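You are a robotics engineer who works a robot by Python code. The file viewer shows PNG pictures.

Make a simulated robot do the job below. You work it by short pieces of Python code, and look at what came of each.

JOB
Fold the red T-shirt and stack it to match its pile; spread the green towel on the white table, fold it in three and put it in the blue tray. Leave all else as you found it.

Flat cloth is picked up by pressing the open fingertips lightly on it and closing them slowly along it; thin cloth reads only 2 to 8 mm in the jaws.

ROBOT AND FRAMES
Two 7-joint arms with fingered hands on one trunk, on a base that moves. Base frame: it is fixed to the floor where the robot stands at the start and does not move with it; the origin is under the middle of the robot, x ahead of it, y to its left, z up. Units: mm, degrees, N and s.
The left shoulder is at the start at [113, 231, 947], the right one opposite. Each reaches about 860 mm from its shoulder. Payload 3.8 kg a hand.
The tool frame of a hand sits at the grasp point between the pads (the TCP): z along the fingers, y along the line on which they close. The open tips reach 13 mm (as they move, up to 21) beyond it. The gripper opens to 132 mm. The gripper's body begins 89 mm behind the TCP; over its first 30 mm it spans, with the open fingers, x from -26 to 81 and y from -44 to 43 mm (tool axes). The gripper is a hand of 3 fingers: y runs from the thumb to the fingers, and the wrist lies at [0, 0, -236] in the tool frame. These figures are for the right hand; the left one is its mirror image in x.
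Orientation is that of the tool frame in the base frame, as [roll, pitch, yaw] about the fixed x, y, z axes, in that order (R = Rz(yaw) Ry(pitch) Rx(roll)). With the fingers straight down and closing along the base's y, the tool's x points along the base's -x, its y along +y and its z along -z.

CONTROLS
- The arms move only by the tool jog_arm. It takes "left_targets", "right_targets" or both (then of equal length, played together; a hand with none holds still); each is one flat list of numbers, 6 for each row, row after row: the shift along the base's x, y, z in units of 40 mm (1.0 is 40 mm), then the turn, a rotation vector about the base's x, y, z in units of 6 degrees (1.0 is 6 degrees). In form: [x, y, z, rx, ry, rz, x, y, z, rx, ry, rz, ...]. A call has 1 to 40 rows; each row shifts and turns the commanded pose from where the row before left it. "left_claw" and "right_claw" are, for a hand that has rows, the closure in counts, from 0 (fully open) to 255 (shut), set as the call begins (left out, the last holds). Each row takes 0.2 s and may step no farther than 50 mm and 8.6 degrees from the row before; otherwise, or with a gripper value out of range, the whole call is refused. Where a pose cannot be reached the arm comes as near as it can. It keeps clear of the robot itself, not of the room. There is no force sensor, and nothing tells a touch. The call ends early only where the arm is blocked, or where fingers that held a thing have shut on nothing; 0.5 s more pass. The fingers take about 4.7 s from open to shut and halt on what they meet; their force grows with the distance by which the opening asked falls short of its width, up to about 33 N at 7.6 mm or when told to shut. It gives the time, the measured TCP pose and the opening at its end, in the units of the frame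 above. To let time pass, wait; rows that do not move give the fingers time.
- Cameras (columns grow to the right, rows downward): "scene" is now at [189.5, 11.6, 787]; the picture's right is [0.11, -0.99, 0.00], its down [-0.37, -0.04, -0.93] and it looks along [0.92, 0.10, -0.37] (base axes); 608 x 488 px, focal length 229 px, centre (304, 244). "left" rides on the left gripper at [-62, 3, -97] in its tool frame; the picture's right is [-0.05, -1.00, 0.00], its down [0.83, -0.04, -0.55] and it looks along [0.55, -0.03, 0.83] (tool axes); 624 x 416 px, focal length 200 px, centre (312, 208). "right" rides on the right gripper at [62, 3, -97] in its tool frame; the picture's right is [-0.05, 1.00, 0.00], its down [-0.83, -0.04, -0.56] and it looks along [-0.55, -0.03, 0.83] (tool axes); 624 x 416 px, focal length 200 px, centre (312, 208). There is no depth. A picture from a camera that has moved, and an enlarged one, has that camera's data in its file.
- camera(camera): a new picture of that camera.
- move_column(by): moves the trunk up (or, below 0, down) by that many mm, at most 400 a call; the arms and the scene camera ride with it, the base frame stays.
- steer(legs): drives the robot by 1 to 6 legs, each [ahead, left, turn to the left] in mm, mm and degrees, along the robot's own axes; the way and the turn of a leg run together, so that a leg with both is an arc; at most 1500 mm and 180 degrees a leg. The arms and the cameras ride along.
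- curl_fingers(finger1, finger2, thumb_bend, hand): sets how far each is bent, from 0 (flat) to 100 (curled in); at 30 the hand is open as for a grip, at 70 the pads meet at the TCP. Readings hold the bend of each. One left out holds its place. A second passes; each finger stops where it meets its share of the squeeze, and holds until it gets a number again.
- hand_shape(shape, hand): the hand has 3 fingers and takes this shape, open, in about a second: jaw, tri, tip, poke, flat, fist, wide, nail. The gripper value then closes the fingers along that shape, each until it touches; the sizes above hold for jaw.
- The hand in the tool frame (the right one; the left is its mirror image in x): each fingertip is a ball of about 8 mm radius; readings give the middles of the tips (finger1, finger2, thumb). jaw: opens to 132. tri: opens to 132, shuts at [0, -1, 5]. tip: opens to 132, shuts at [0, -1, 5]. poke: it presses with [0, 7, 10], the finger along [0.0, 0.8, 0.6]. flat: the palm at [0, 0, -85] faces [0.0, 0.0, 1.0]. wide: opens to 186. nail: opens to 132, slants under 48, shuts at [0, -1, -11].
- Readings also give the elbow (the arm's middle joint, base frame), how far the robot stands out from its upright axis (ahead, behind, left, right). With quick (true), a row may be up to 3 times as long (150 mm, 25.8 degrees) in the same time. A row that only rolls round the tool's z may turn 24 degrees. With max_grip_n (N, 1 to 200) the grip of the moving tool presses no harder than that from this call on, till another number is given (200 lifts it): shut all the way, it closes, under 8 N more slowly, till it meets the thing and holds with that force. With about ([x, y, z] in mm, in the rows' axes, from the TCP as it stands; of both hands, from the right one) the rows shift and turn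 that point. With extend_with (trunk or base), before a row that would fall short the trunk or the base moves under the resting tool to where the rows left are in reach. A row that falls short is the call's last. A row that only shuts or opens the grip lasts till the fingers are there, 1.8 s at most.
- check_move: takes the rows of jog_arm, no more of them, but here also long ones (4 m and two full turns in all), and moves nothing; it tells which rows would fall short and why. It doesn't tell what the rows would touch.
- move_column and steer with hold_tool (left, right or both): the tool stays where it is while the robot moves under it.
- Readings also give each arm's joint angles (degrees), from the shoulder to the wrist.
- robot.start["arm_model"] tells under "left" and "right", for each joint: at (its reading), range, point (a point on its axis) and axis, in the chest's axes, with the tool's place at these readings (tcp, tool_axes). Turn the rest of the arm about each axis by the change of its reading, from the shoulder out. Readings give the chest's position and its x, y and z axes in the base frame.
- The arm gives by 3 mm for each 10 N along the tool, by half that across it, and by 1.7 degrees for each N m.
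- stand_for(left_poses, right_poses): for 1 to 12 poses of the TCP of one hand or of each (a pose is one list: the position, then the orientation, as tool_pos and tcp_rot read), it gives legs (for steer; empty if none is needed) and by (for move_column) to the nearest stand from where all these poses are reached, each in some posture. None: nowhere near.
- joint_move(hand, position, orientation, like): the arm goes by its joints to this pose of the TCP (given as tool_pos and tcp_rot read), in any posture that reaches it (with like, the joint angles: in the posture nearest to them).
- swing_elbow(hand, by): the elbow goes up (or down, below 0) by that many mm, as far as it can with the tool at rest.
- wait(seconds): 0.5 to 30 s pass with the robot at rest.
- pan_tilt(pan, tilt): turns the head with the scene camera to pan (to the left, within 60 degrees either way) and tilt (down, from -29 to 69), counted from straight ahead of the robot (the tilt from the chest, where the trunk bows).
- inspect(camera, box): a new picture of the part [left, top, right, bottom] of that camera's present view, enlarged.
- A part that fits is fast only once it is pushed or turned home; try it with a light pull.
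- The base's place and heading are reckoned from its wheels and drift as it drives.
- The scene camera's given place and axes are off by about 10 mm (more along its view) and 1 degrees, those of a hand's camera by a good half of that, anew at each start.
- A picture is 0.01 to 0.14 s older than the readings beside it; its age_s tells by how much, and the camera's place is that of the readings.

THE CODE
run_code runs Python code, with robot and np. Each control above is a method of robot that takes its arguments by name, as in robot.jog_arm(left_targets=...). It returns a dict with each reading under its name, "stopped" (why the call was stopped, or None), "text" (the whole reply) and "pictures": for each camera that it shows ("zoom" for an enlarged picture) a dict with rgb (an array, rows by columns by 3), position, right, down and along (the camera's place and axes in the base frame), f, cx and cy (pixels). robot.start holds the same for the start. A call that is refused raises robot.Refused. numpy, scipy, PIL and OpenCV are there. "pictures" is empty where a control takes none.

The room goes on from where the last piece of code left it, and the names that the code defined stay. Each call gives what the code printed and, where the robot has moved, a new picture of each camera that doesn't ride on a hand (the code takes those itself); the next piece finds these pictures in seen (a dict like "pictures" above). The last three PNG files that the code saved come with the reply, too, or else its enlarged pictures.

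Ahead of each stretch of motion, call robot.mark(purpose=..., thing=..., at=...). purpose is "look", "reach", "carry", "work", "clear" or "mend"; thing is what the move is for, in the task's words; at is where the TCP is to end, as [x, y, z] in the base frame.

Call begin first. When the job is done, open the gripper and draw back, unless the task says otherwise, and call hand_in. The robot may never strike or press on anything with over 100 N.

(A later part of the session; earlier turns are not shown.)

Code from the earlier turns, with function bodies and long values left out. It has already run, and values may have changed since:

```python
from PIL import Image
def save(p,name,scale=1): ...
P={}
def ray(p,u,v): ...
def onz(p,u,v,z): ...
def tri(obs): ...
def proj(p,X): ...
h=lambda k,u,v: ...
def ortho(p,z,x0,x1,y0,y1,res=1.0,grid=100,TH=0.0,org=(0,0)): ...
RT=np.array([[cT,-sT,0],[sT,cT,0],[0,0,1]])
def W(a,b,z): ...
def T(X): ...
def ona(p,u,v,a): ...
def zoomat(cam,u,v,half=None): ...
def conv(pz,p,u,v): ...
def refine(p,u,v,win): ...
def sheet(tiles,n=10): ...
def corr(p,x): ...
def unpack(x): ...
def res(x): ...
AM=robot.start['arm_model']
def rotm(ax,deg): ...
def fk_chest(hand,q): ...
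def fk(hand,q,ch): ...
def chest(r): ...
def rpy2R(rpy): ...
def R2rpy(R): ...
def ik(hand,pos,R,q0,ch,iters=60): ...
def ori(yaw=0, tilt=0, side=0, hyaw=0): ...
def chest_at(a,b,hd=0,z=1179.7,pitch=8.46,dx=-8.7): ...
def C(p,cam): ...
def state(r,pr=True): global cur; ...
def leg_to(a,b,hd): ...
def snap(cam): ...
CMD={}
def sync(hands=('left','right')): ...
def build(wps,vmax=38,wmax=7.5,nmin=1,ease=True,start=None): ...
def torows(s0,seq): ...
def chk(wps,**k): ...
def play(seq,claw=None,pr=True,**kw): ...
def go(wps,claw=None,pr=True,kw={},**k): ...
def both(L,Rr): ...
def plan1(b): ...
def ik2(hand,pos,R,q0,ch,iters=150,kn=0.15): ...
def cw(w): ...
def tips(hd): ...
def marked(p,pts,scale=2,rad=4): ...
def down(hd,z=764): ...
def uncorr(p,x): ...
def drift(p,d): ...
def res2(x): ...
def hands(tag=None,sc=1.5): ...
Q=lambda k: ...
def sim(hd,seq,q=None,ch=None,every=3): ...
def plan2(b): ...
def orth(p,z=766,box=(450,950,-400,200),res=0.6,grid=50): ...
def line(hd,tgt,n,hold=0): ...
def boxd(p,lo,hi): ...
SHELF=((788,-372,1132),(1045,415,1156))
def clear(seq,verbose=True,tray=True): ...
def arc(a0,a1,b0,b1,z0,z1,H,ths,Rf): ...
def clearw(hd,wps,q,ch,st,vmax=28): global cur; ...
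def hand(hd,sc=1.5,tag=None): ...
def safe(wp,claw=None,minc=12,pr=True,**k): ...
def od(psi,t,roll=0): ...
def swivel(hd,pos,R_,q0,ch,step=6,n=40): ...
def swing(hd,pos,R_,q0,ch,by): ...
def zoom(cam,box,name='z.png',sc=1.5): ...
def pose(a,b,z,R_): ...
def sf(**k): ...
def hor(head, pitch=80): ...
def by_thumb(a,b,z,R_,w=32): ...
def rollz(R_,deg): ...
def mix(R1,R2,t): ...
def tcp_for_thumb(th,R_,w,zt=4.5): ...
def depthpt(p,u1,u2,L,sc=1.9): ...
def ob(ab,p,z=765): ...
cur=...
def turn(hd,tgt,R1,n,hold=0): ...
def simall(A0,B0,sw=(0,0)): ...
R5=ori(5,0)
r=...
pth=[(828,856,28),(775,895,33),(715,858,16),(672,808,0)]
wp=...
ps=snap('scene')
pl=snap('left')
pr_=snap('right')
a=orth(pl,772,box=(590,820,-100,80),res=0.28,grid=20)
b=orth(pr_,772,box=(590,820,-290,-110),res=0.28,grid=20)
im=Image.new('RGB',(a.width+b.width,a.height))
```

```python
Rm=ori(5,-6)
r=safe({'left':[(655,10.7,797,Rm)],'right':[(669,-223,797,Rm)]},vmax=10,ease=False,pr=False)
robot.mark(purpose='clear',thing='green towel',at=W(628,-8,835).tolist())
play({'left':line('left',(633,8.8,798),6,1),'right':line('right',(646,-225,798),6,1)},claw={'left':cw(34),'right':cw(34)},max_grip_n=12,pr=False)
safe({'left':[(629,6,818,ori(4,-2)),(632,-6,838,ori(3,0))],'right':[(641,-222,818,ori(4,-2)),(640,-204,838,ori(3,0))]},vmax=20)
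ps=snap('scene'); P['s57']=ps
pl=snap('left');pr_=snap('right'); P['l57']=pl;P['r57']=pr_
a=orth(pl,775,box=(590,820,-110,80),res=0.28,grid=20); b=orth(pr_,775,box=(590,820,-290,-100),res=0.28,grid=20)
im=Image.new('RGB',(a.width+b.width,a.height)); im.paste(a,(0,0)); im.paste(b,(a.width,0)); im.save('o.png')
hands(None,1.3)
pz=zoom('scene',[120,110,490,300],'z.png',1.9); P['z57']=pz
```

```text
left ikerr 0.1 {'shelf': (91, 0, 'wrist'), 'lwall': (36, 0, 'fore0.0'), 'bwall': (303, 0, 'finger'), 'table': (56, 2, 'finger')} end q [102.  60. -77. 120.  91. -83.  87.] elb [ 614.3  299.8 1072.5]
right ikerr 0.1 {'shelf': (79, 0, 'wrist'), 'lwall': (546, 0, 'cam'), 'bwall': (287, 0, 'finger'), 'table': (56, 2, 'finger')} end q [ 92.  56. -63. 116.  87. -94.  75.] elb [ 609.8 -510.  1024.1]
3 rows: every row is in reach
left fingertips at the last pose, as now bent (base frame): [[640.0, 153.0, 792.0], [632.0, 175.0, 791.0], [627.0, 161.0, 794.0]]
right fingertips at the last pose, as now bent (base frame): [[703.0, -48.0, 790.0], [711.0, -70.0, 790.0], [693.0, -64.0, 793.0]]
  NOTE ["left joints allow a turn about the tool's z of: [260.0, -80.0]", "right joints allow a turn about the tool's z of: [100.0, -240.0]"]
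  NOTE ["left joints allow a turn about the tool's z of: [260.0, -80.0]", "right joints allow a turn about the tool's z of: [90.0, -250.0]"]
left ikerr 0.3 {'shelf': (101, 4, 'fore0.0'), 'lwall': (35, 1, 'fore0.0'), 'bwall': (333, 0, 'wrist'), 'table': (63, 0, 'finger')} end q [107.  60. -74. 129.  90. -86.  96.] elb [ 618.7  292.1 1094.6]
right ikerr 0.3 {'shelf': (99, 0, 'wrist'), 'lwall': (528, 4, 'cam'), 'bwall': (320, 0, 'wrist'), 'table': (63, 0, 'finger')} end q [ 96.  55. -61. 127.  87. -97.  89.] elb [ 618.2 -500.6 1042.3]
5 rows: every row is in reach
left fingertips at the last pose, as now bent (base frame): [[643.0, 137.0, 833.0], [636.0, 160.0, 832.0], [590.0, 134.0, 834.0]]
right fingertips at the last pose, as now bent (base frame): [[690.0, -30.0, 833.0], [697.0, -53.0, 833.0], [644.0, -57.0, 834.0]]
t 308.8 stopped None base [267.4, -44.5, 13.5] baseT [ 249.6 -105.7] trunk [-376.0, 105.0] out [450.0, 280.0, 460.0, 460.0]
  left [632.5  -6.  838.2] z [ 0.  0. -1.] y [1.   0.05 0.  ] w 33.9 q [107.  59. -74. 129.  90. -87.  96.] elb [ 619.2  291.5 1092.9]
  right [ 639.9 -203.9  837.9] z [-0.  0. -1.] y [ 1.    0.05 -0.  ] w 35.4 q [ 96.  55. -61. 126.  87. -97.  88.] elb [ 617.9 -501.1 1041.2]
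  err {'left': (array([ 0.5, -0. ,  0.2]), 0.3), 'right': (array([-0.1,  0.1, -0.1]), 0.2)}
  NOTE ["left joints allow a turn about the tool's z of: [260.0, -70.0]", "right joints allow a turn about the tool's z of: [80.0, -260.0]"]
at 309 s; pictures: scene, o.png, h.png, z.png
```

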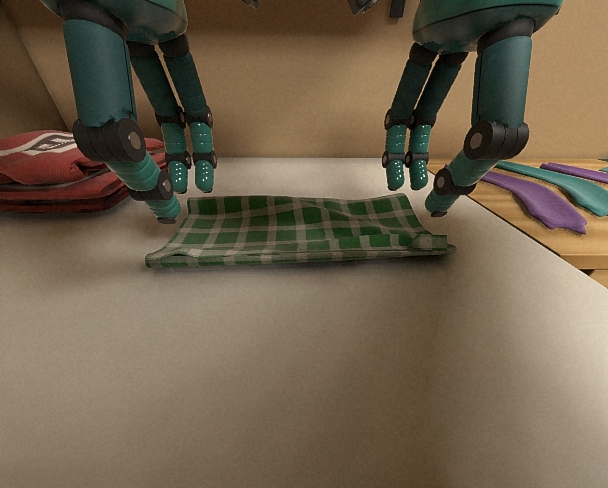

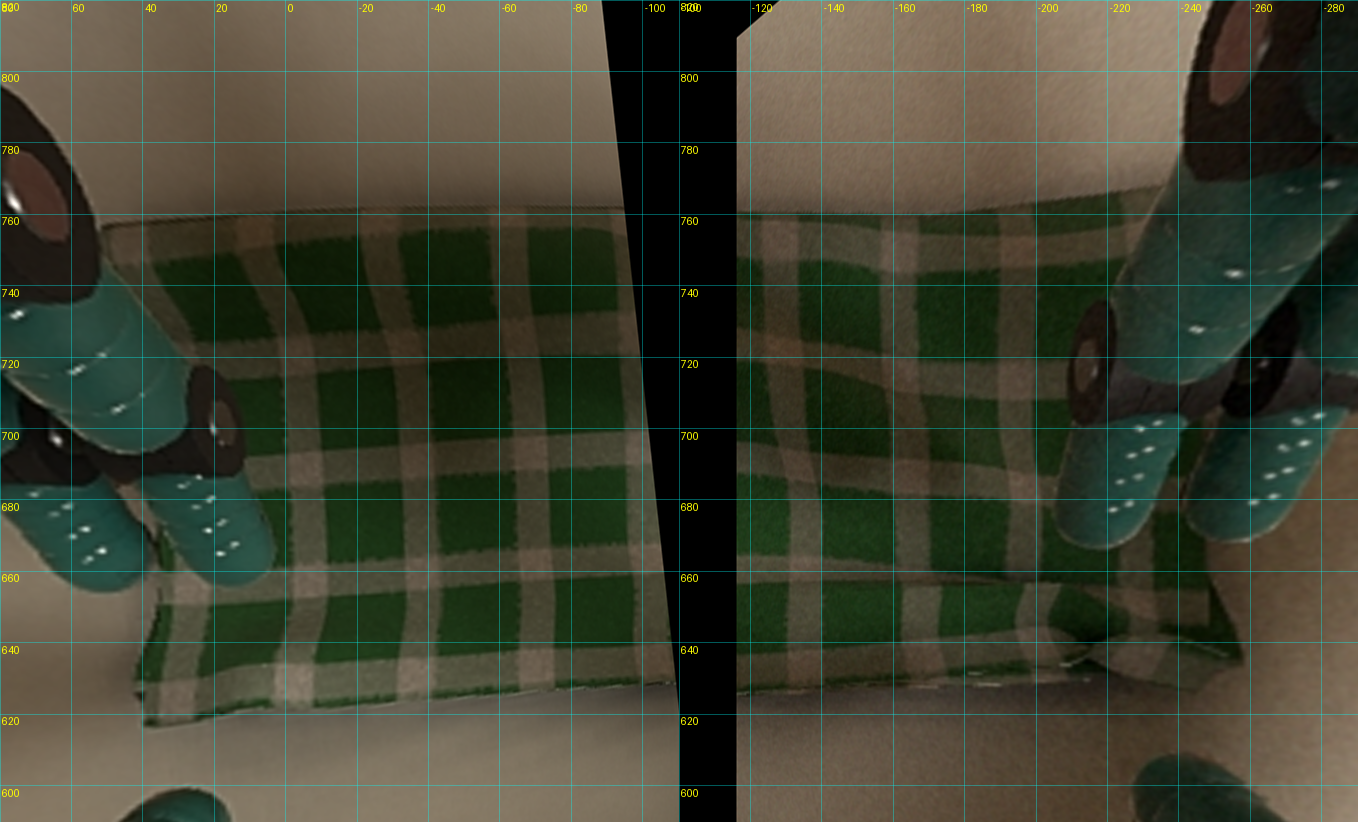

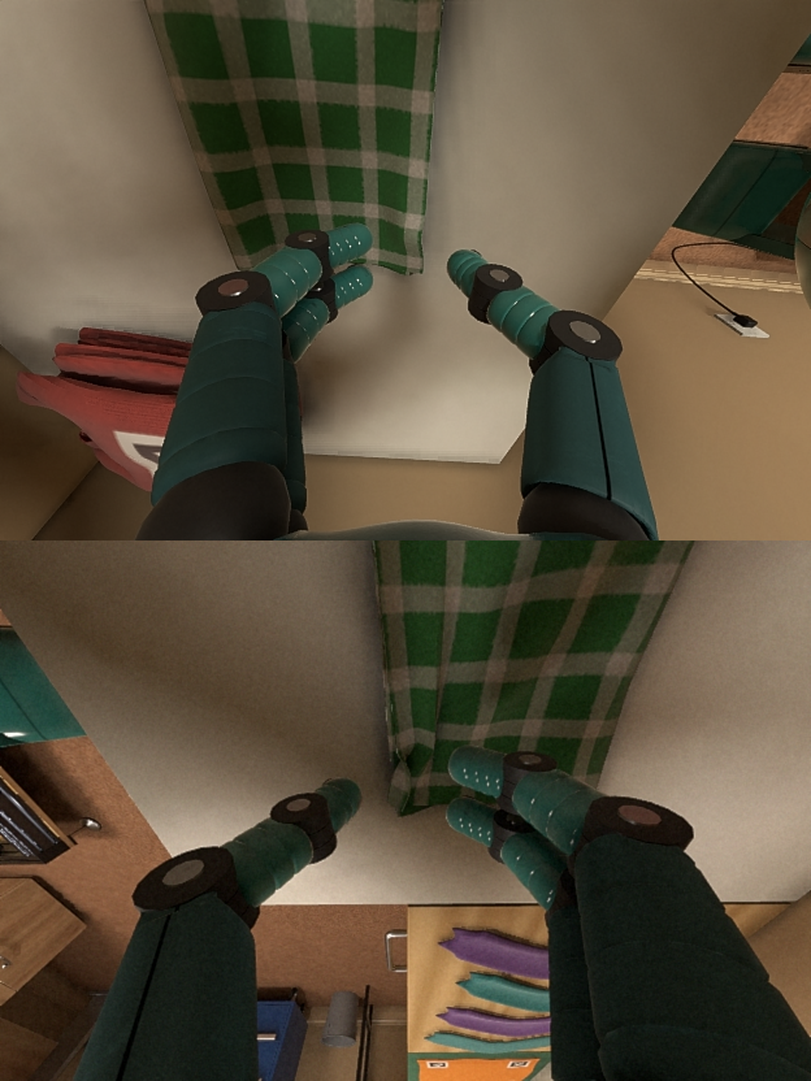

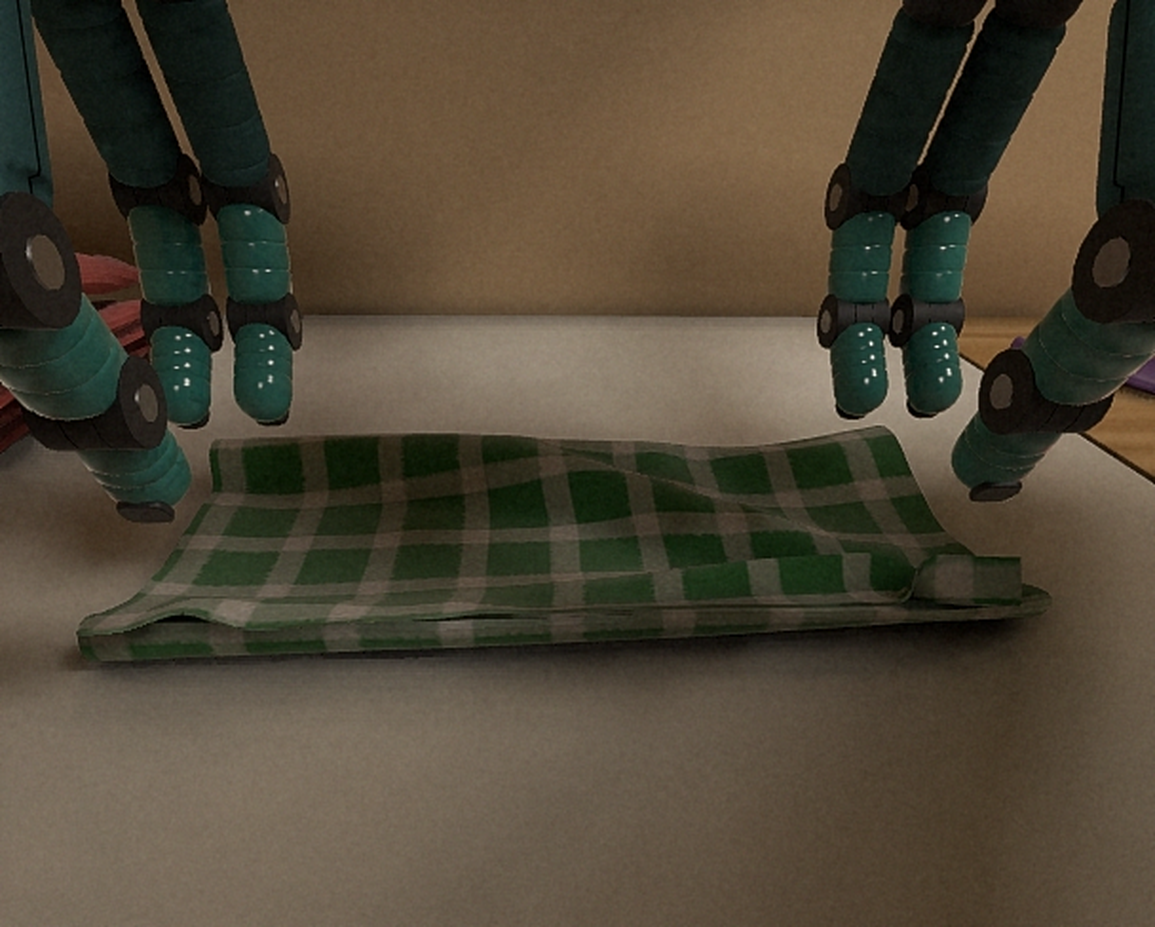

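```python
TRAY=[((786,24,1151),(792,388,1181)),((1010,24,1151),(1017,388,1181)),((786,24,1151),(1017,30,1181)),((786,382,1151),(1017,388,1181))]
def spheres(hd,p,R_,pts,w=0):
    sx=1 if hd=='right' else -1
    el,wr=pts[3],p-236*R_[:,2]
    sph=[(el+(wr-el)*t,72-22*t,'fore%.1f'%t) for t in np.linspace(0,1,6)]+[(wr,55,'wrist')]+[(p-d*R_[:,2],46,'palm%d'%d) for d in (120,150,180)]
    sph+=[(p+R_@[sx*64,3,-99],22,'cam'),(p+R_@[-sx*35,0,-130],22,'box')]
    for sg in (1,-1):
        for y_,d,rr in ((35,85,18),(42+0.3*w,58,14),(44+0.35*w,35,15),(25+0.45*w,14,11),(9+w/2,-4,9)):
            sph.append((p+R_@[0,sg*y_,-d],rr,('fing' if sg>0 else 'thumb')+str(d)))
    return sph
def run(hd,seq,q,chs,w=0):
    rng=np.array(AM[hd]['range']); mn={}; me=0; mj=1e9; out=[]
    for i,(p,R_) in enumerate(seq):
        ch=chs[i] if isinstance(chs,list) else chs
        q,e_,pts=ik(hd,p,R_,q,ch); me=max(me,e_); mj=min(mj,np.minimum(q-rng[:,0],rng[:,1]-q).min()); out.append(T(pts[3]))
        for c,rad,nm in spheres(hd,p,R_,pts,w):
            c=RT.T@c
            for k,d in (('shelf',boxd(c,*SHELF)),('lwall',410-c[1]),('bwall',1035-c[0]),('tray',min(boxd(c,*t) for t in TRAY))):
                if d-rad<mn.get(k,(1e9,))[0]: mn[k]=(round(float(d-rad)),i,nm)
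    return q,round(me,1),round(mj),mn,out
def carrypath(bc=191,sep=190):
    L=[(640,-12,950,15),(630,-12,1150,25),(665,-8,1322,42),(800,60,1340,54),(900,190,1335,56),(925,bc+sep/2,1322,56),(922,bc+sep/2,1268,50),(885,bc+sep/2,1222,38),(852,bc+sep/2,1186,26)]
    return {'left':[(a,b,z,ori(0,t)) for a,b,z,t in L],'right':[(a,b-sep,z,ori(0,t)) for a,b,z,t in L]}
a0,b0=T([*cur['robot x, y, heading'][:2],0])[:2]
def trial(A0,B0,H0,verbose=False):
    res={}
    chs=[chest_at(a0,b0,0,z=1077+103*f,pitch=26.5-18.1*f,dx=39-54*f) for f in np.linspace(0,1,4)]
    chs+=[chest_at(a0+(A0-a0)*f,b0+(B0-b0)*f,H0*f,dx=-15) for f in np.linspace(0,1,6)[1:]]
    st={'left':(W(648,-12,776),ori(2,0)),'right':(W(656,-202,776),ori(2,0))}
    sq=build(carrypath(),start=st,vmax=45)
    for hd in ('left','right'):
        q=np.array(cur[hd+'_joint angles'],float)
        q,e1,j1,m1,o1=run(hd,[CMD[hd]]*len(chs),q,chs)
        q,e2,j2,m2,o2=run(hd,[st[hd]]+sq[hd],q,chs[-1])
        res[hd]=(e1,j1,m1['lwall'][0],e2,j2,{k:v for k,v in m2.items()},q.round())
    return res
for cand in ((290,-60,28),(290,-75,28),(300,-70,22),(280,-40,20),(310,-70,32),(270,-20,12)):
    r_=trial(*cand); print(cand)
    for hd in r_: print('   ',hd,r_[hd])
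```

```text
(290, -60, 28)
    left (np.float64(0.1), 16, 46, np.float64(0.2), 20, {'shelf': (13, 32, 'thumb-4'), 'lwall': (13, 29, 'fore0.0'), 'bwall': (93, 26, 'fing-4'), 'tray': (3, 32, 'thumb35')}, array([111.,  32., -63.,  47.,  87., -85.,  12.]))
    right (np.float64(0.3), 1, 528, np.float64(77.8), 1, {'shelf': (13, 32, 'thumb-4'), 'lwall': (228, 26, 'cam'), 'bwall': (93, 26, 'fing-4'), 'tray': (3, 32, 'thumb35')}, array([ 107.,   42.,  -58.,   79.,   73., -110.,   82.]))
(290, -75, 28)
    left (np.float64(0.1), 16, 46, np.float64(0.2), 21, {'shelf': (13, 32, 'thumb-4'), 'lwall': (25, 29, 'fore0.0'), 'bwall': (93, 26, 'fing-4'), 'tray': (3, 32, 'thumb35')}, array([111.,  32., -63.,  45.,  88., -85.,  10.]))
    right (np.float64(0.3), 1, 528, np.float64(74.6), 1, {'shelf': (13, 32, 'thumb-4'), 'lwall': (228, 26, 'cam'), 'bwall': (93, 26, 'fing-4'), 'tray': (3, 32, 'thumb35')}, array([ 104.,   37.,  -52.,   75.,   66., -113.,   80.]))
(300, -70, 22)
    left (np.float64(0.1), 16, 46, np.float64(0.2), 18, {'shelf': (13, 32, 'thumb-4'), 'lwall': (-21, 29, 'fore0.0'), 'bwall': (93, 26, 'fing-4'), 'tray': (3, 32, 'thumb35')}, array([108.,  45., -64.,  62.,  89., -85.,  19.]))
    right (np.float64(0.1), 3, 528, np.float64(65.3), 1, {'shelf': (13, 32, 'thumb-4'), 'lwall': (228, 26, 'cam'), 'bwall': (93, 26, 'fing-4'), 'tray': (3, 32, 'thumb35')}, array([ 105.,   28.,  -48.,   71.,   61., -114.,   76.]))
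(280, -40, 20)
    left (np.float64(0.1), 16, 46, np.float64(0.2), 18, {'shelf': (13, 32, 'thumb-4'), 'lwall': (-33, 29, 'fore0.0'), 'bwall': (93, 26, 'fing-4'), 'tray': (3, 32, 'thumb35')}, array([109.,  43., -65.,  60.,  88., -85.,  21.]))
    right (np.float64(0.1), 7, 528, np.float64(49.6), 1, {'shelf': (13, 32, 'thumb-4'), 'lwall': (228, 26, 'cam'), 'bwall': (93, 26, 'fing-4'), 'tray': (3, 32, 'thumb35')}, array([ 103.,   29.,  -45.,   71.,   59., -114.,   71.]))
(310, -70, 32)
    left (np.float64(0.1), 16, 46, np.float64(0.2), 20, {'shelf': (13, 32, 'thumb-4'), 'lwall': (20, 29, 'fore0.0'), 'bwall': (93, 26, 'fing-4'), 'tray': (3, 32, 'thumb35')}, array([111.,  30., -61.,  47.,  87., -85.,  11.]))
    right (np.float64(22.1), 1, 528, np.float64(103.0), 1, {'shelf': (13, 32, 'thumb-4'), 'lwall': (228, 26, 'cam'), 'bwall': (93, 26, 'fing-4'), 'tray': (3, 32, 'thumb35')}, array([ 155.,   38., -141.,   85.,  132.,  -62.,   77.]))
(270, -20, 12)
    left (np.float64(0.1), 16, 46, np.float64(0.2), 15, {'shelf': (13, 32, 'thumb-4'), 'lwall': (-69, 30, 'fore0.0'), 'bwall': (93, 26, 'fing-4'), 'tray': (3, 32, 'thumb35')}, array([108.,  53., -67.,  70.,  89., -86.,  29.]))
    right (np.float64(0.1), 15, 528, np.float64(18.5), 1, {'shelf': (13, 32, 'thumb-4'), 'lwall': (228, 26, 'cam'), 'bwall': (93, 26, 'fing-4'), 'tray': (3, 32, 'thumb35')}, array([ 103.,   17.,  -35.,   61.,   46., -114.,   59.]))
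at 309 s; pictures: none, as the robot has not moved
```

```python
def xf(pose_,fr,to):
    # pose (a,b,z,R) rigid with base 'fr' -> same arm pose with base 'to'
    a,b,z,R_=pose_; Rz=rotm([0,0,1],to[2]-fr[2]); v=Rz@np.array([a-fr[0],b-fr[1],0])
    return (to[0]+v[0],to[1]+v[1],z,Rz@R_)
def plan(F,bc=191,sep=190,mid=(885,215,1335,56),show=False,vmax=40,endt=22):
    S=(a0,b0,0); out={}
    chs=[chest_at(a0,b0,0,z=1077+103*f,pitch=26.5-18.1*f,dx=39-54*f) for f in np.linspace(0,1,4)]
    st={'left':(W(648,-12,776),ori(2,0)),'right':(W(656,-202,776),ori(2,0))}
    M={'left':(mid[0],mid[1],mid[2],ori(0,mid[3])),'right':(mid[0],mid[1]-sep,mid[2],ori(0,mid[3]))}
    M0={hd:xf(M[hd],F,S) for hd in M}
    up={hd:[(a_,b_,950,ori(0,14)),(a_+5,b_,1150,ori(0,24)),(a_+35,b_-5,1318,ori(0,40)),M0[hd]] for hd,a_,b_ in (('left',645,-12),('right',650,-202))}
    sq=build(up,start=st,vmax=vmax)
    L=[(925,1318,56),(925,1268,50),(895,1222,36),(865,1186,endt)]
    lay={hd:[(a,bc+s_*sep/2,z,ori(0,t)) for a,z,t in L] for hd,s_ in (('left',1),('right',-1))}
    sq2=build(lay,start={hd:(W(*M[hd][:3]),M[hd][3]) for hd in M},vmax=25)
    for hd in ('left','right'):
        q=np.array(cur[hd+'_joint angles'],float)
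        q,e1,j1,m1,o1=run(hd,[CMD[hd]]*len(chs),q,chs)
        q,e2,j2,m2,o2=run(hd,[st[hd]]+sq[hd],q,chs[-1])
        fs=np.linspace(0,1,5); Bs=[tuple(S[k]+(F[k]-S[k])*f for k in range(3)) for f in fs]
        ps_=[xf(M0[hd],S,B) for B in Bs]
        q,e3,j3,m3,o3=run(hd,[(W(*p[:3]),p[3]) for p in ps_],q,[chest_at(*B,dx=-15) for B in Bs])
        q,e4,j4,m4,o4=run(hd,sq2[hd],q,chest_at(*F,dx=-15))
        print('  ',hd,'M0',np.round(M0[hd][:3]),'lift',(e2,j2,m2['lwall'][0],m2['shelf'][0],m2['bwall'][0]),'turn',(e3,j3,m3['lwall'][0],m3['bwall'][0]),'lay',(e4,j4,m4['lwall'][0],m4['tray']),q.round())
for F in ((290,-75,28),(280,-85,28),(290,-85,32),(275,-75,24)):
    print(F); plan(F)
```

```text
(290, -75, 28)
   left M0 [ 911. -129. 1335.] lift (np.float64(0.2), 15, 52, 97, 108) turn (np.float64(0.0), 51, 19, 99) lay (np.float64(0.6), 9, 20, (13, 11, 'thumb35')) [118.  17. -68.  11.  93. -87.  -8.]
   right M0 [ 822. -297. 1335.] lift (np.float64(0.3), 7, 526, 92, 197) turn (np.float64(0.0), 9, 299, 133) lay (np.float64(0.2), 9, 228, (13, 11, 'thumb35')) [ 111.   39.  -63.   68.   78. -106.   77.]
(280, -85, 28)
   left M0 [ 925. -125. 1335.] lift (np.float64(0.2), 15, 52, 97, 94) turn (np.float64(0.0), 52, 34, 89) lay (np.float64(8.9), 5, 37, (13, 11, 'thumb35')) [119.  18. -82.  11. 107. -84.  -8.]
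   right M0 [ 835. -293. 1335.] lift (np.float64(0.3), 8, 526, 92, 183) turn (np.float64(0.0), 10, 299, 131) lay (np.float64(0.2), 10, 228, (13, 11, 'thumb35')) [ 111.   37.  -63.   63.   76. -105.   74.]
(290, -85, 32)
   left M0 [ 913. -167. 1335.] lift (np.float64(0.2), 15, 52, 97, 106) turn (np.float64(0.0), 51, 44, 93) lay (np.float64(13.0), 2, 47, (13, 11, 'thumb35')) [120.  13. -84.   7. 111. -84. -11.]
   right M0 [ 812. -328. 1335.] lift (np.float64(0.2), 7, 526, 92, 206) turn (np.float64(0.0), 8, 299, 133) lay (np.float64(0.2), 8, 228, (13, 11, 'thumb35')) [ 110.   44.  -64.   71.   79. -106.   80.]
(275, -75, 24)
   left M0 [ 925.  -89. 1335.] lift (np.float64(0.2), 15, 52, 97, 94) turn (np.float64(0.0), 50, 15, 92) lay (np.float64(0.1), 15, 16, (13, 11, 'thumb35')) [116.  23. -67.  17.  90. -88.  -4.]
   right M0 [ 848. -262. 1335.] lift (np.float64(0.2), 8, 526, 92, 171) turn (np.float64(0.0), 12, 299, 132) lay (np.float64(0.2), 11, 228, (13, 11, 'thumb35')) [ 112.   32.  -62.   58.   75. -104.   70.]
at 309 s; pictures: none, as the robot has not moved
```

```python
def plan(F,bl=278,sep=190,mid=(885,215,1335,56),vmax=40,endt=22,sw=(-60,0),gl=-18):
    S=(a0,b0,0); out={}
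    chs=[chest_at(a0,b0,0,z=1077+103*f,pitch=26.5-18.1*f,dx=39-54*f) for f in np.linspace(0,1,4)]
    st={'left':(W(648,gl,776),ori(2,0)),'right':(W(656,gl-sep,776),ori(2,0))}
    M={'left':(mid[0],mid[1],mid[2],ori(0,mid[3])),'right':(mid[0],mid[1]-sep,mid[2],ori(0,mid[3]))}
    M0={hd:xf(M[hd],F,S) for hd in M}
    up={hd:[(a_,b_,950,ori(0,14)),(a_+5,b_,1150,ori(0,27)),(a_+35,b_-5,1318,ori(0,46)),M0[hd]] for hd,a_,b_ in (('left',645,gl),('right',650,gl-sep))}
    sq=build(up,start=st,vmax=vmax)
    L=[(925,1318,56),(925,1268,50),(895,1222,36),(865,1186,endt)]
    lay={hd:[(a,bl-s_*sep,z,ori(0,t)) for a,z,t in L] for hd,s_ in (('left',0),('right',1))}
    sq2=build(lay,start={hd:(W(*M[hd][:3]),M[hd][3]) for hd in M},vmax=25)
    for hd,s_ in zip(('left','right'),sw):
        q=np.array(cur[hd+'_joint angles'],float)
        q,e1,j1,m1,o1=run(hd,[CMD[hd]]*len(chs),q,chs)
        q,e2,j2,m2,o2=run(hd,[st[hd]]+sq[hd],q,chs[-1])
        if s_: q=swing(hd,W(*M0[hd][:3]),M0[hd][3],q,chs[-1],s_)[0]
        fs=np.linspace(0,1,5); Bs=[tuple(S[k]+(F[k]-S[k])*f for k in range(3)) for f in fs]
        ps_=[xf(M0[hd],S,B) for B in Bs]
        q,e3,j3,m3,o3=run(hd,[(W(*p[:3]),p[3]) for p in ps_],q,[chest_at(*B,dx=-15) for B in Bs])
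        q,e4,j4,m4,o4=run(hd,sq2[hd],q,chest_at(*F,dx=-15))
        print('  ',hd,'M0',np.round(M0[hd][:3]),'lift',(float(e2),j2,m2['lwall'][0],m2['shelf'][0],m2['bwall'][0]),'turn',(float(e3),j3,m3['lwall'][0],m3['bwall'][0]),'lay',(float(e4),j4,m4['lwall'][0],m4['shelf'][0],m4['tray']),q.round())
for F in ((290,-75,26),(300,-75,26),(305,-70,24),(285,-80,24)):
  for sw in (0,-60):
    print(F,sw); plan(F,sw=(sw,0))
```

```text
(290, -75, 26) 0
   left M0 [ 912. -106. 1335.] lift (0.2, 16, 57, 99, 107) turn (0.0, 50, 11, 101) lay (0.3, 28, 12, 14, (13, 11, 'thumb35')) [115.  27. -68.  30.  92. -87.   3.]
   right M0 [ 828. -277. 1335.] lift (0.3, 8, 532, 94, 190) turn (0.0, 10, 299, 133) lay (0.2, 9, 236, 14, (13, 11, 'thumb35')) [ 111.   38.  -63.   67.   78. -106.   76.]
(290, -75, 26) -60
   left M0 [ 912. -106. 1335.] lift (0.2, 16, 57, 99, 107) turn (0.0, 35, 25, 101) lay (0.3, 21, 26, 14, (13, 11, 'thumb35')) [110.  23. -41.  30.  66. -94.   2.]
   right M0 [ 828. -277. 1335.] lift (0.3, 8, 532, 94, 190) turn (0.0, 10, 299, 133) lay (0.2, 9, 236, 14, (13, 11, 'thumb35')) [ 111.   38.  -63.   67.   78. -106.   76.]
(300, -75, 26) 0
   left M0 [ 903. -101. 1335.] lift (0.2, 16, 57, 99, 116) turn (0.0, 50, 3, 108) lay (0.3, 28, 4, 14, (13, 11, 'thumb35')) [114.  31. -68.  38.  92. -87.   7.]
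   right M0 [ 819. -272. 1335.] lift (0.3, 8, 532, 94, 199) turn (0.0, 9, 299, 133) lay (0.2, 9, 236, 14, (13, 11, 'thumb35')) [ 111.   38.  -63.   70.   79. -106.   78.]
(300, -75, 26) -60
   left M0 [ 903. -101. 1335.] lift (0.2, 16, 57, 99, 116) turn (0.0, 34, 17, 108) lay (0.3, 19, 17, 14, (13, 11, 'thumb35')) [107.  26. -42.  38.  67. -96.   6.]
   right M0 [ 819. -272. 1335.] lift (0.3, 8, 532, 94, 199) turn (0.0, 9, 299, 133) lay (0.2, 9, 236, 14, (13, 11, 'thumb35')) [ 111.   38.  -63.   70.   79. -106.   78.]
(305, -70, 24) 0
   left M0 [ 895.  -81. 1335.] lift (0.2, 16, 57, 99, 123) turn (0.0, 49, -11, 114) lay (0.3, 28, -11, 14, (13, 11, 'thumb35')) [113.  36. -69.  47.  93. -87.  13.]
   right M0 [ 818. -255. 1335.] lift (0.2, 8, 530, 94, 200) turn (0.0, 9, 299, 133) lay (0.2, 9, 236, 14, (13, 11, 'thumb35')) [ 111.   37.  -63.   69.   79. -106.   78.]
(305, -70, 24) -60
   left M0 [ 895.  -81. 1335.] lift (0.2, 16, 57, 99, 123) turn (0.0, 34, 1, 114) lay (0.2, 18, 1, 14, (13, 11, 'thumb35')) [105.  31. -44.  47.  71. -97.  11.]
   right M0 [ 818. -255. 1335.] lift (0.2, 8, 530, 94, 200) turn (0.0, 9, 299, 133) lay (0.2, 9, 236, 14, (13, 11, 'thumb35')) [ 111.   37.  -63.   69.   79. -106.   78.]
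(285, -80, 24) 0
   left M0 [ 918.  -80. 1335.] lift (0.2, 16, 57, 98, 101) turn (0.0, 50, 10, 98) lay (0.3, 28, 11, 14, (13, 11, 'thumb35')) [114.  30. -68.  32.  92. -87.   4.]
   right M0 [ 840. -254. 1335.] lift (0.2, 8, 529, 93, 178) turn (0.0, 11, 299, 133) lay (0.2, 10, 236, 14, (13, 11, 'thumb35')) [ 112.   33.  -62.   62.   76. -105.   73.]
(285, -80, 24) -60
   left M0 [ 918.  -80. 1335.] lift (0.2, 16, 57, 98, 101) turn (0.0, 35, 24, 98) lay (0.3, 20, 25, 14, (13, 11, 'thumb35')) [109.  26. -41.  32.  66. -95.   3.]
   right M0 [ 840. -254. 1335.] lift (0.2, 8, 529, 93, 178) turn (0.0, 11, 299, 133) lay (0.2, 10, 236, 14, (13, 11, 'thumb35')) [ 112.   33.  -62.   62.   76. -105.   73.]
at 309 s; pictures: none, as the robot has not moved
```

```python
for F in ((288,-78,26),):
  for sw in (-90,-120):
    print(F,sw); plan(F,sw=(sw,0))
robot.mark(purpose='reach',thing='green towel',at=W(640,-18,778).tolist())
r=state(robot.move_column(by=100,hold_tool='both')); sync()
clear({hd:[CMD[hd]] for hd in CMD})
ps=snap('scene'); P['s58']=ps
orth(ps,775,box=(560,820,-310,100),res=0.38).save('o.png')
print(ps['rgb'].shape,T(ps['position']))
```

```text
(288, -78, 26) -90
   left M0 [ 915. -104. 1335.] lift (0.2, 16, 57, 99, 104) turn (0.0, 27, 55, 98) lay (0.3, 18, 55, 14, (13, 11, 'thumb35')) [109.  19. -23.  26.  48. -97.  -2.]
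   right M0 [ 831. -275. 1335.] lift (0.3, 8, 532, 94, 187) turn (0.0, 10, 299, 133) lay (0.2, 10, 236, 14, (13, 11, 'thumb35')) [ 111.   37.  -63.   66.   77. -105.   75.]
(288, -78, 26) -120
   left M0 [ 915. -104. 1335.] lift (0.2, 16, 57, 99, 104) turn (0.0, 19, 111, 98) lay (0.2, 14, 75, 14, (13, 11, 'thumb35')) [ 108.   13.    2.   26.   21. -101.   -7.]
   right M0 [ 831. -275. 1335.] lift (0.3, 8, 532, 94, 187) turn (0.0, 10, 299, 133) lay (0.2, 10, 236, 14, (13, 11, 'thumb35')) [ 111.   37.  -63.   66.   77. -105.   75.]
t 311.0 stopped None base [267.4, -44.5, 13.5] baseT [ 249.6 -105.7] trunk [-476.0, 5.0] out [450.0, 280.0, 450.0, 450.0]
  left [631.6  -5.6 837.4] z [-0.01  0.   -1.  ] y [ 1.    0.05 -0.01] w 33.6 q [ 86.  48. -89. 112.  80. -73.  87.] elb [ 573.2  270.7 1168. ]
  right [ 639.7 -204.   837. ] z [-0.  0. -1.] y [1.   0.06 0.  ] w 35.4 q [ 76.  46. -76. 111.  75. -82.  77.] elb [ 562.2 -490.  1121. ]
left ikerr 0.0 {'shelf': (111, 0, 'wrist'), 'lwall': (67, 0, 'fore0.0'), 'bwall': (339, 0, 'finger'), 'table': (101, 0, 'finger')} end q [ 86.  48. -89. 112.  80. -73.  87.] elb [ 573.6  271.  1168.7]
right ikerr 0.0 {'shelf': (105, 0, 'wrist'), 'lwall': (528, 0, 'cam'), 'bwall': (331, 0, 'finger'), 'table': (101, 0, 'finger')} end q [ 76.  46. -76. 111.  75. -82.  77.] elb [ 562.4 -489.4 1120.9]
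(488, 608, 3) [ 467.8  -98.9 1038.9]
at 311 s; pictures: scene, o.png
```

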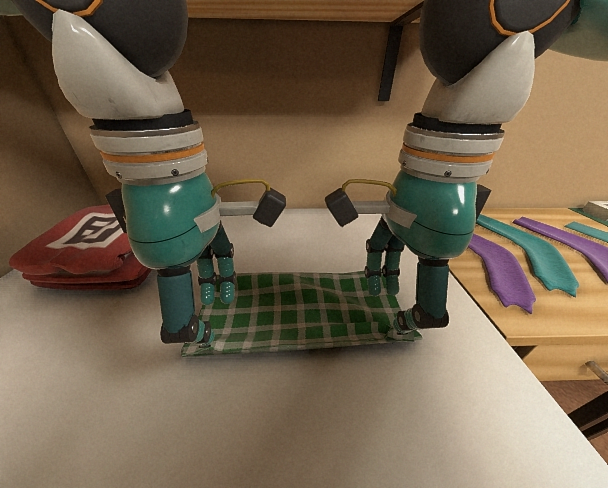

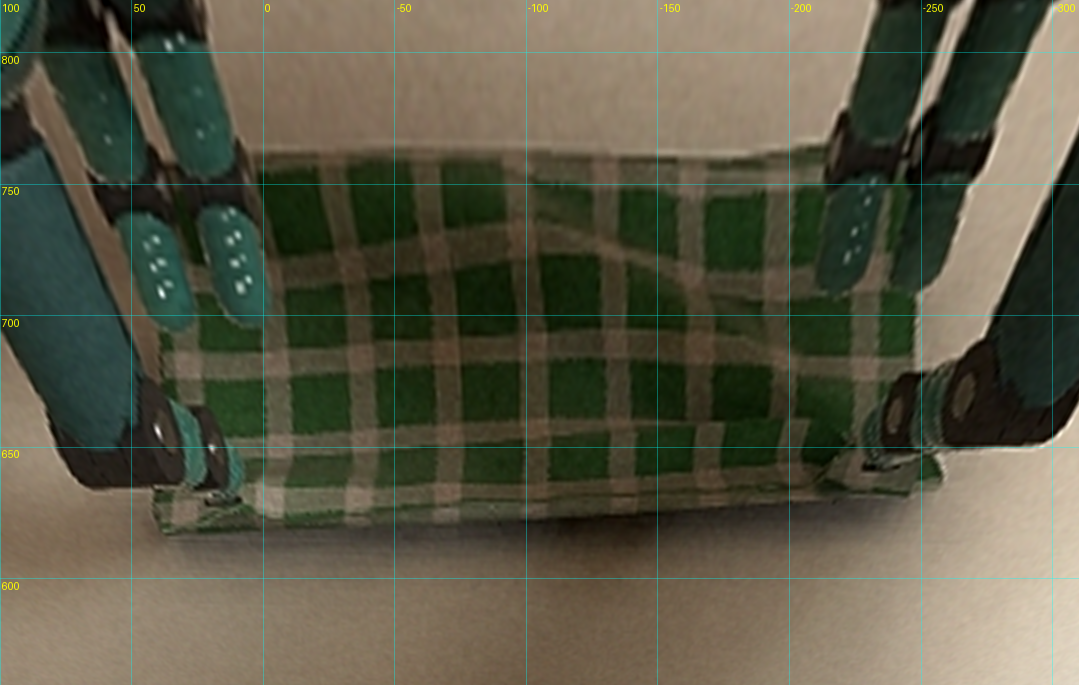

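```python
Rp=ori(2,7)
go({'left':[(631,-17,795,Rp),(631,-18,778.5,Rp)],'right':[(639,-207,795,Rp),(639,-208,778.5,Rp)]},vmax=16,ease=False)
play({'left':line('left',(645,-17.5,779),5,hold=4),'right':line('right',(653,-207.5,779),5,hold=4)},claw={'left':255,'right':255},max_grip_n=14)
print(cur['left_fingertips'],cur['right_fingertips'])
robot.mark(purpose='carry',thing='green towel',at=W(865,278,1186).tolist())
safe({'left':[(652,-18,835,ori(1,12))],'right':[(658,-208,835,ori(1,12))]},vmax=18,ease=False)
print(cur['left_fingertips'],cur['right_fingertips'])
hands('59',1.3)
pz=zoom('scene',[150,230,450,390],'z.png',1.9)
```

```text
t 312.5 stopped None base [267.4, -44.5, 13.5] baseT [ 249.6 -105.7] trunk [-476.0, 5.0] out [450.0, 280.0, 430.0, 450.0]
  left [630.7 -19.  778.8] z [ 0.13 -0.   -0.99] y [0.99 0.03 0.13] w 33.6 q [ 80.  43. -93. 112.  63. -69.  95.] elb [ 573.7  257.1 1128.2]
  right [ 639.2 -208.4  778.8] z [ 0.12 -0.   -0.99] y [0.99 0.03 0.12] w 35.4 q [ 70.  45. -81. 112.  60. -77.  83.] elb [ 550.4 -492.1 1087.1]
  err {'left': (array([-0.3, -1. ,  0.3]), 0.4), 'right': (array([ 0.2, -0.4,  0.3]), 0.1)}
  NOTE ["left joints allow a turn about the tool's z of: [300.0, -120.0]", "right joints allow a turn about the tool's z of: [130.0, -290.0]"]
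t 314.7 stopped None base [267.4, -44.5, 13.5] baseT [ 249.6 -105.7] trunk [-476.0, 5.0] out [450.0, 280.0, 430.0, 450.0]
  left [645.4 -18.2 780.3] z [ 0.13 -0.   -0.99] y [0.99 0.03 0.13] w 0.0 q [ 81.  43. -92. 110.  64. -69.  92.] elb [ 574.7  256.  1130. ]
  right [ 653.3 -207.   780.2] z [ 0.12  0.   -0.99] y [0.99 0.04 0.12] w 0.0 q [ 70.  44. -80. 109.  61. -77.  81.] elb [ 553.4 -487.7 1088.1]
  err {'left': (array([ 0.4, -0.7,  1.3]), 0.5), 'right': (array([0.3, 0.5, 1.2]), 0.1)}
  NOTE ["left joints allow a turn about the tool's z of: [290.0, -130.0]", "right joints allow a turn about the tool's z of: [130.0, -270.0]"]
[[-12.8, 4.5, 5.5], [11.2, 5.3, 7.4], [0.0, -8.1, 5.9]] [[11.8, 5.8, 6.3], [-12.1, 4.0, 6.4], [-0.1, -9.8, 6.8]]
left ikerr 0.2 {'shelf': (137, 2, 'fore0.4'), 'lwall': (74, 3, 'fore0.0'), 'bwall': (330, 3, 'finger'), 'table': (58, 0, 'finger')} end q [ 86.  46. -90. 117.  64. -73.  95.] elb [ 576.1  263.7 1163.4]
right ikerr 0.2 {'shelf': (136, 3, 'wrist'), 'lwall': (532, 3, 'cam'), 'bwall': (324, 0, 'finger'), 'table': (58, 0, 'finger')} end q [ 74.  48. -78. 117.  61. -81.  86.] elb [ 556.1 -498.3 1116.2]
4 rows: every row is in reach
left fingertips at the last pose, as now bent (base frame): [[646.0, 124.0, 831.0], [641.0, 148.0, 830.0], [632.0, 133.0, 828.0]]
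right fingertips at the last pose, as now bent (base frame): [[692.0, -35.0, 830.0], [697.0, -58.0, 831.0], [680.0, -50.0, 828.0]]
t 316.2 stopped None base [267.4, -44.5, 13.5] baseT [ 249.6 -105.7] trunk [-476.0, 5.0] out [450.0, 280.0, 440.0, 460.0]
  left [652.  -18.5 835.9] z [ 0.22 -0.   -0.98] y [0.98 0.02 0.22] w 0.0 q [ 86.  46. -91. 117.  64. -72.  96.] elb [ 575.5  264.2 1165. ]
  right [ 658.2 -207.4  836.1] z [ 0.21  0.   -0.98] y [0.98 0.01 0.21] w 0.0 q [ 74.  48. -78. 117.  61. -81.  86.] elb [ 556.2 -497.7 1117.9]
  err {'left': (array([-0. , -0.5,  0.9]), 0.6), 'right': (array([0.2, 0.6, 1.1]), 0.3)}
  NOTE ["left joints allow a turn about the tool's z of: [300.0, -110.0]", "right joints allow a turn about the tool's z of: [110.0, -290.0]"]
[[-12.8, 4.5, 5.5], [12.0, 4.8, 7.1], [0.0, -8.1, 5.9]] [[11.8, 5.8, 6.3], [-12.1, 4.0, 6.4], [0.0, -10.6, 5.2]]
at 316 s; pictures: scene, h.png, z.png
```

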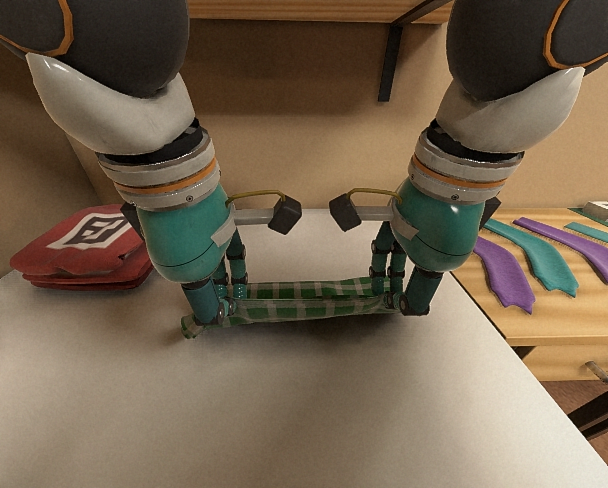

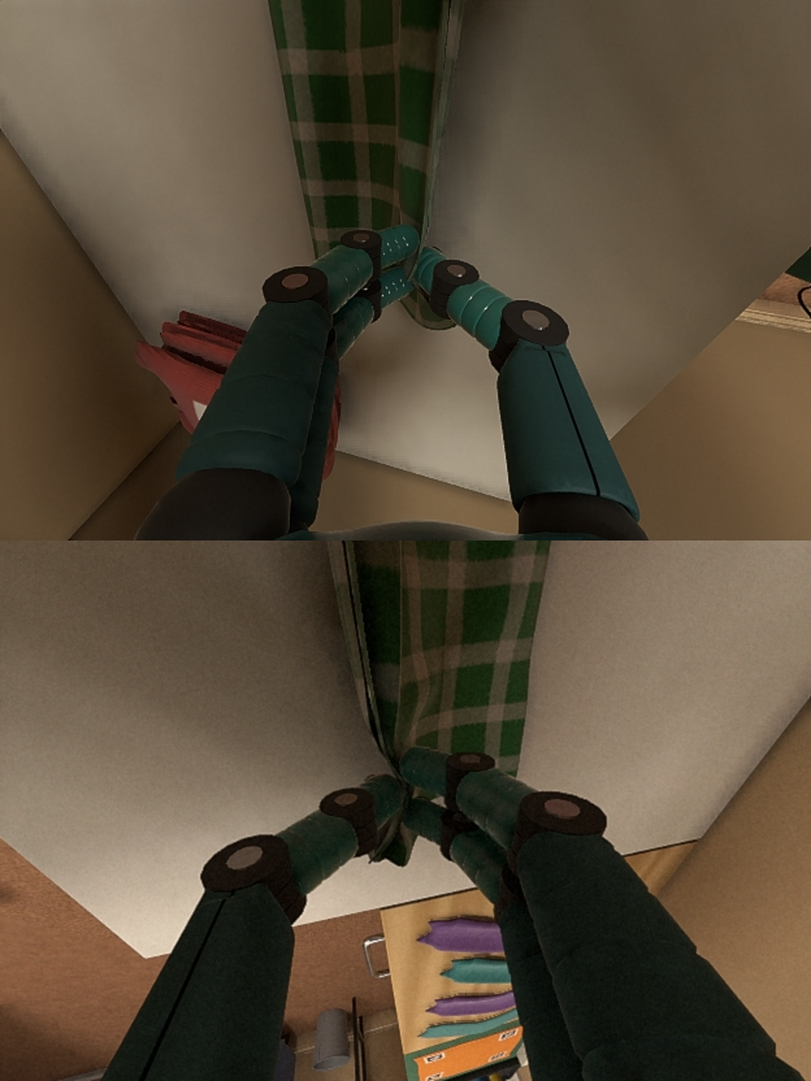

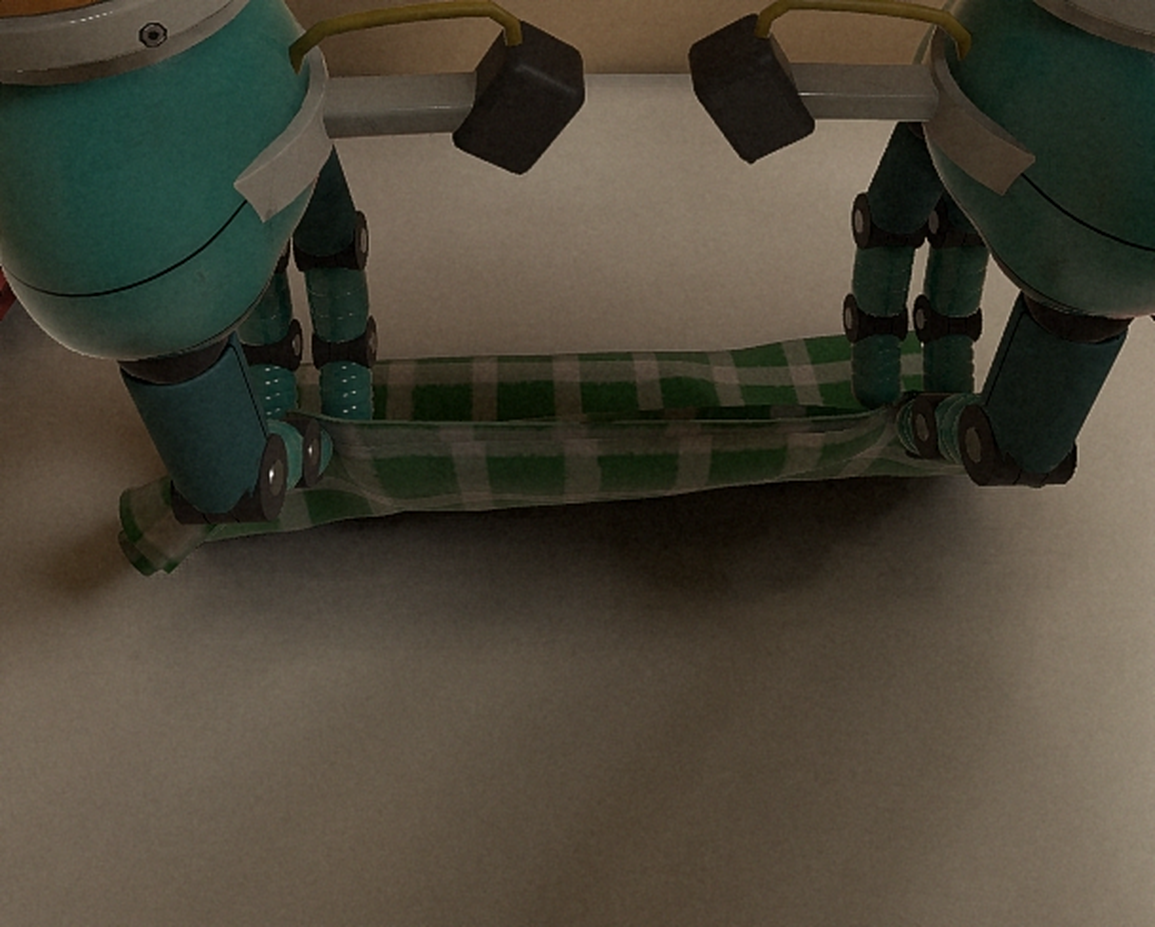

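```python
safe({'left':[(648,-18,950,ori(0,16)),(650,-18,1120,ori(0,27))],'right':[(652,-208,950,ori(0,16)),(652,-208,1120,ori(0,27))]},vmax=32)
print(cur['left_fingertips'],cur['right_fingertips'])
hands('60',1.3)
ps=snap('scene'); P['s60']=ps
pz=zoom('scene',[130,0,470,200],'z.png',1.9); P['z60']=pz
```

```text
left ikerr 0.2 {'shelf': (94, 7, 'finger'), 'lwall': (57, 10, 'fore0.0'), 'bwall': (331, 0, 'finger'), 'table': (107, 0, 'finger')} end q [114.  59. -72. 128.  90. -89.  94.] elb [ 535.6  281.1 1330.5]
right ikerr 0.2 {'shelf': (91, 7, 'finger'), 'lwall': (532, 3, 'cam'), 'bwall': (326, 0, 'finger'), 'table': (107, 0, 'finger')} end q [ 102.   58.  -58.  128.   86. -100.   92.] elb [ 550.1 -502.8 1279.8]
11 rows: every row is in reach
left fingertips at the last pose, as now bent (base frame): [[645.0, 124.0, 1118.0], [640.0, 147.0, 1117.0], [632.0, 133.0, 1112.0]]
right fingertips at the last pose, as now bent (base frame): [[688.0, -36.0, 1118.0], [692.0, -60.0, 1118.0], [676.0, -51.0, 1112.0]]
t 318.7 stopped None base [267.4, -44.5, 13.5] baseT [ 249.6 -105.7] trunk [-476.0, 5.0] out [430.0, 280.0, 450.0, 460.0]
  left [ 649.9  -18.4 1121.3] z [ 0.46 -0.   -0.89] y [ 0.89 -0.    0.46] w 0.0 q [114.  59. -72. 128.  89. -89.  95.] elb [ 535.4  281.7 1330.1]
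  right [ 652.1 -207.6 1121.2] z [ 0.45 -0.   -0.89] y [ 0.89 -0.01  0.45] w 0.0 q [ 101.   57.  -57.  128.   86. -101.   92.] elb [ 552.3 -500.8 1277. ]
  err {'left': (array([-0.1, -0.4,  1.3]), 0.6), 'right': (array([0.1, 0.4, 1.2]), 0.4)}
  NOTE ["left joints allow a turn about the tool's z of: [260.0, -70.0]", "right joints allow a turn about the tool's z of: [80.0, -260.0]"]
[[-12.8, 4.5, 5.5], [12.0, 4.8, 7.1], [0.0, -8.1, 5.9]] [[11.8, 5.8, 6.3], [-12.1, 4.0, 6.4], [0.1, -9.1, 4.9]]
at 319 s; pictures: scene, h.png, z.png
```

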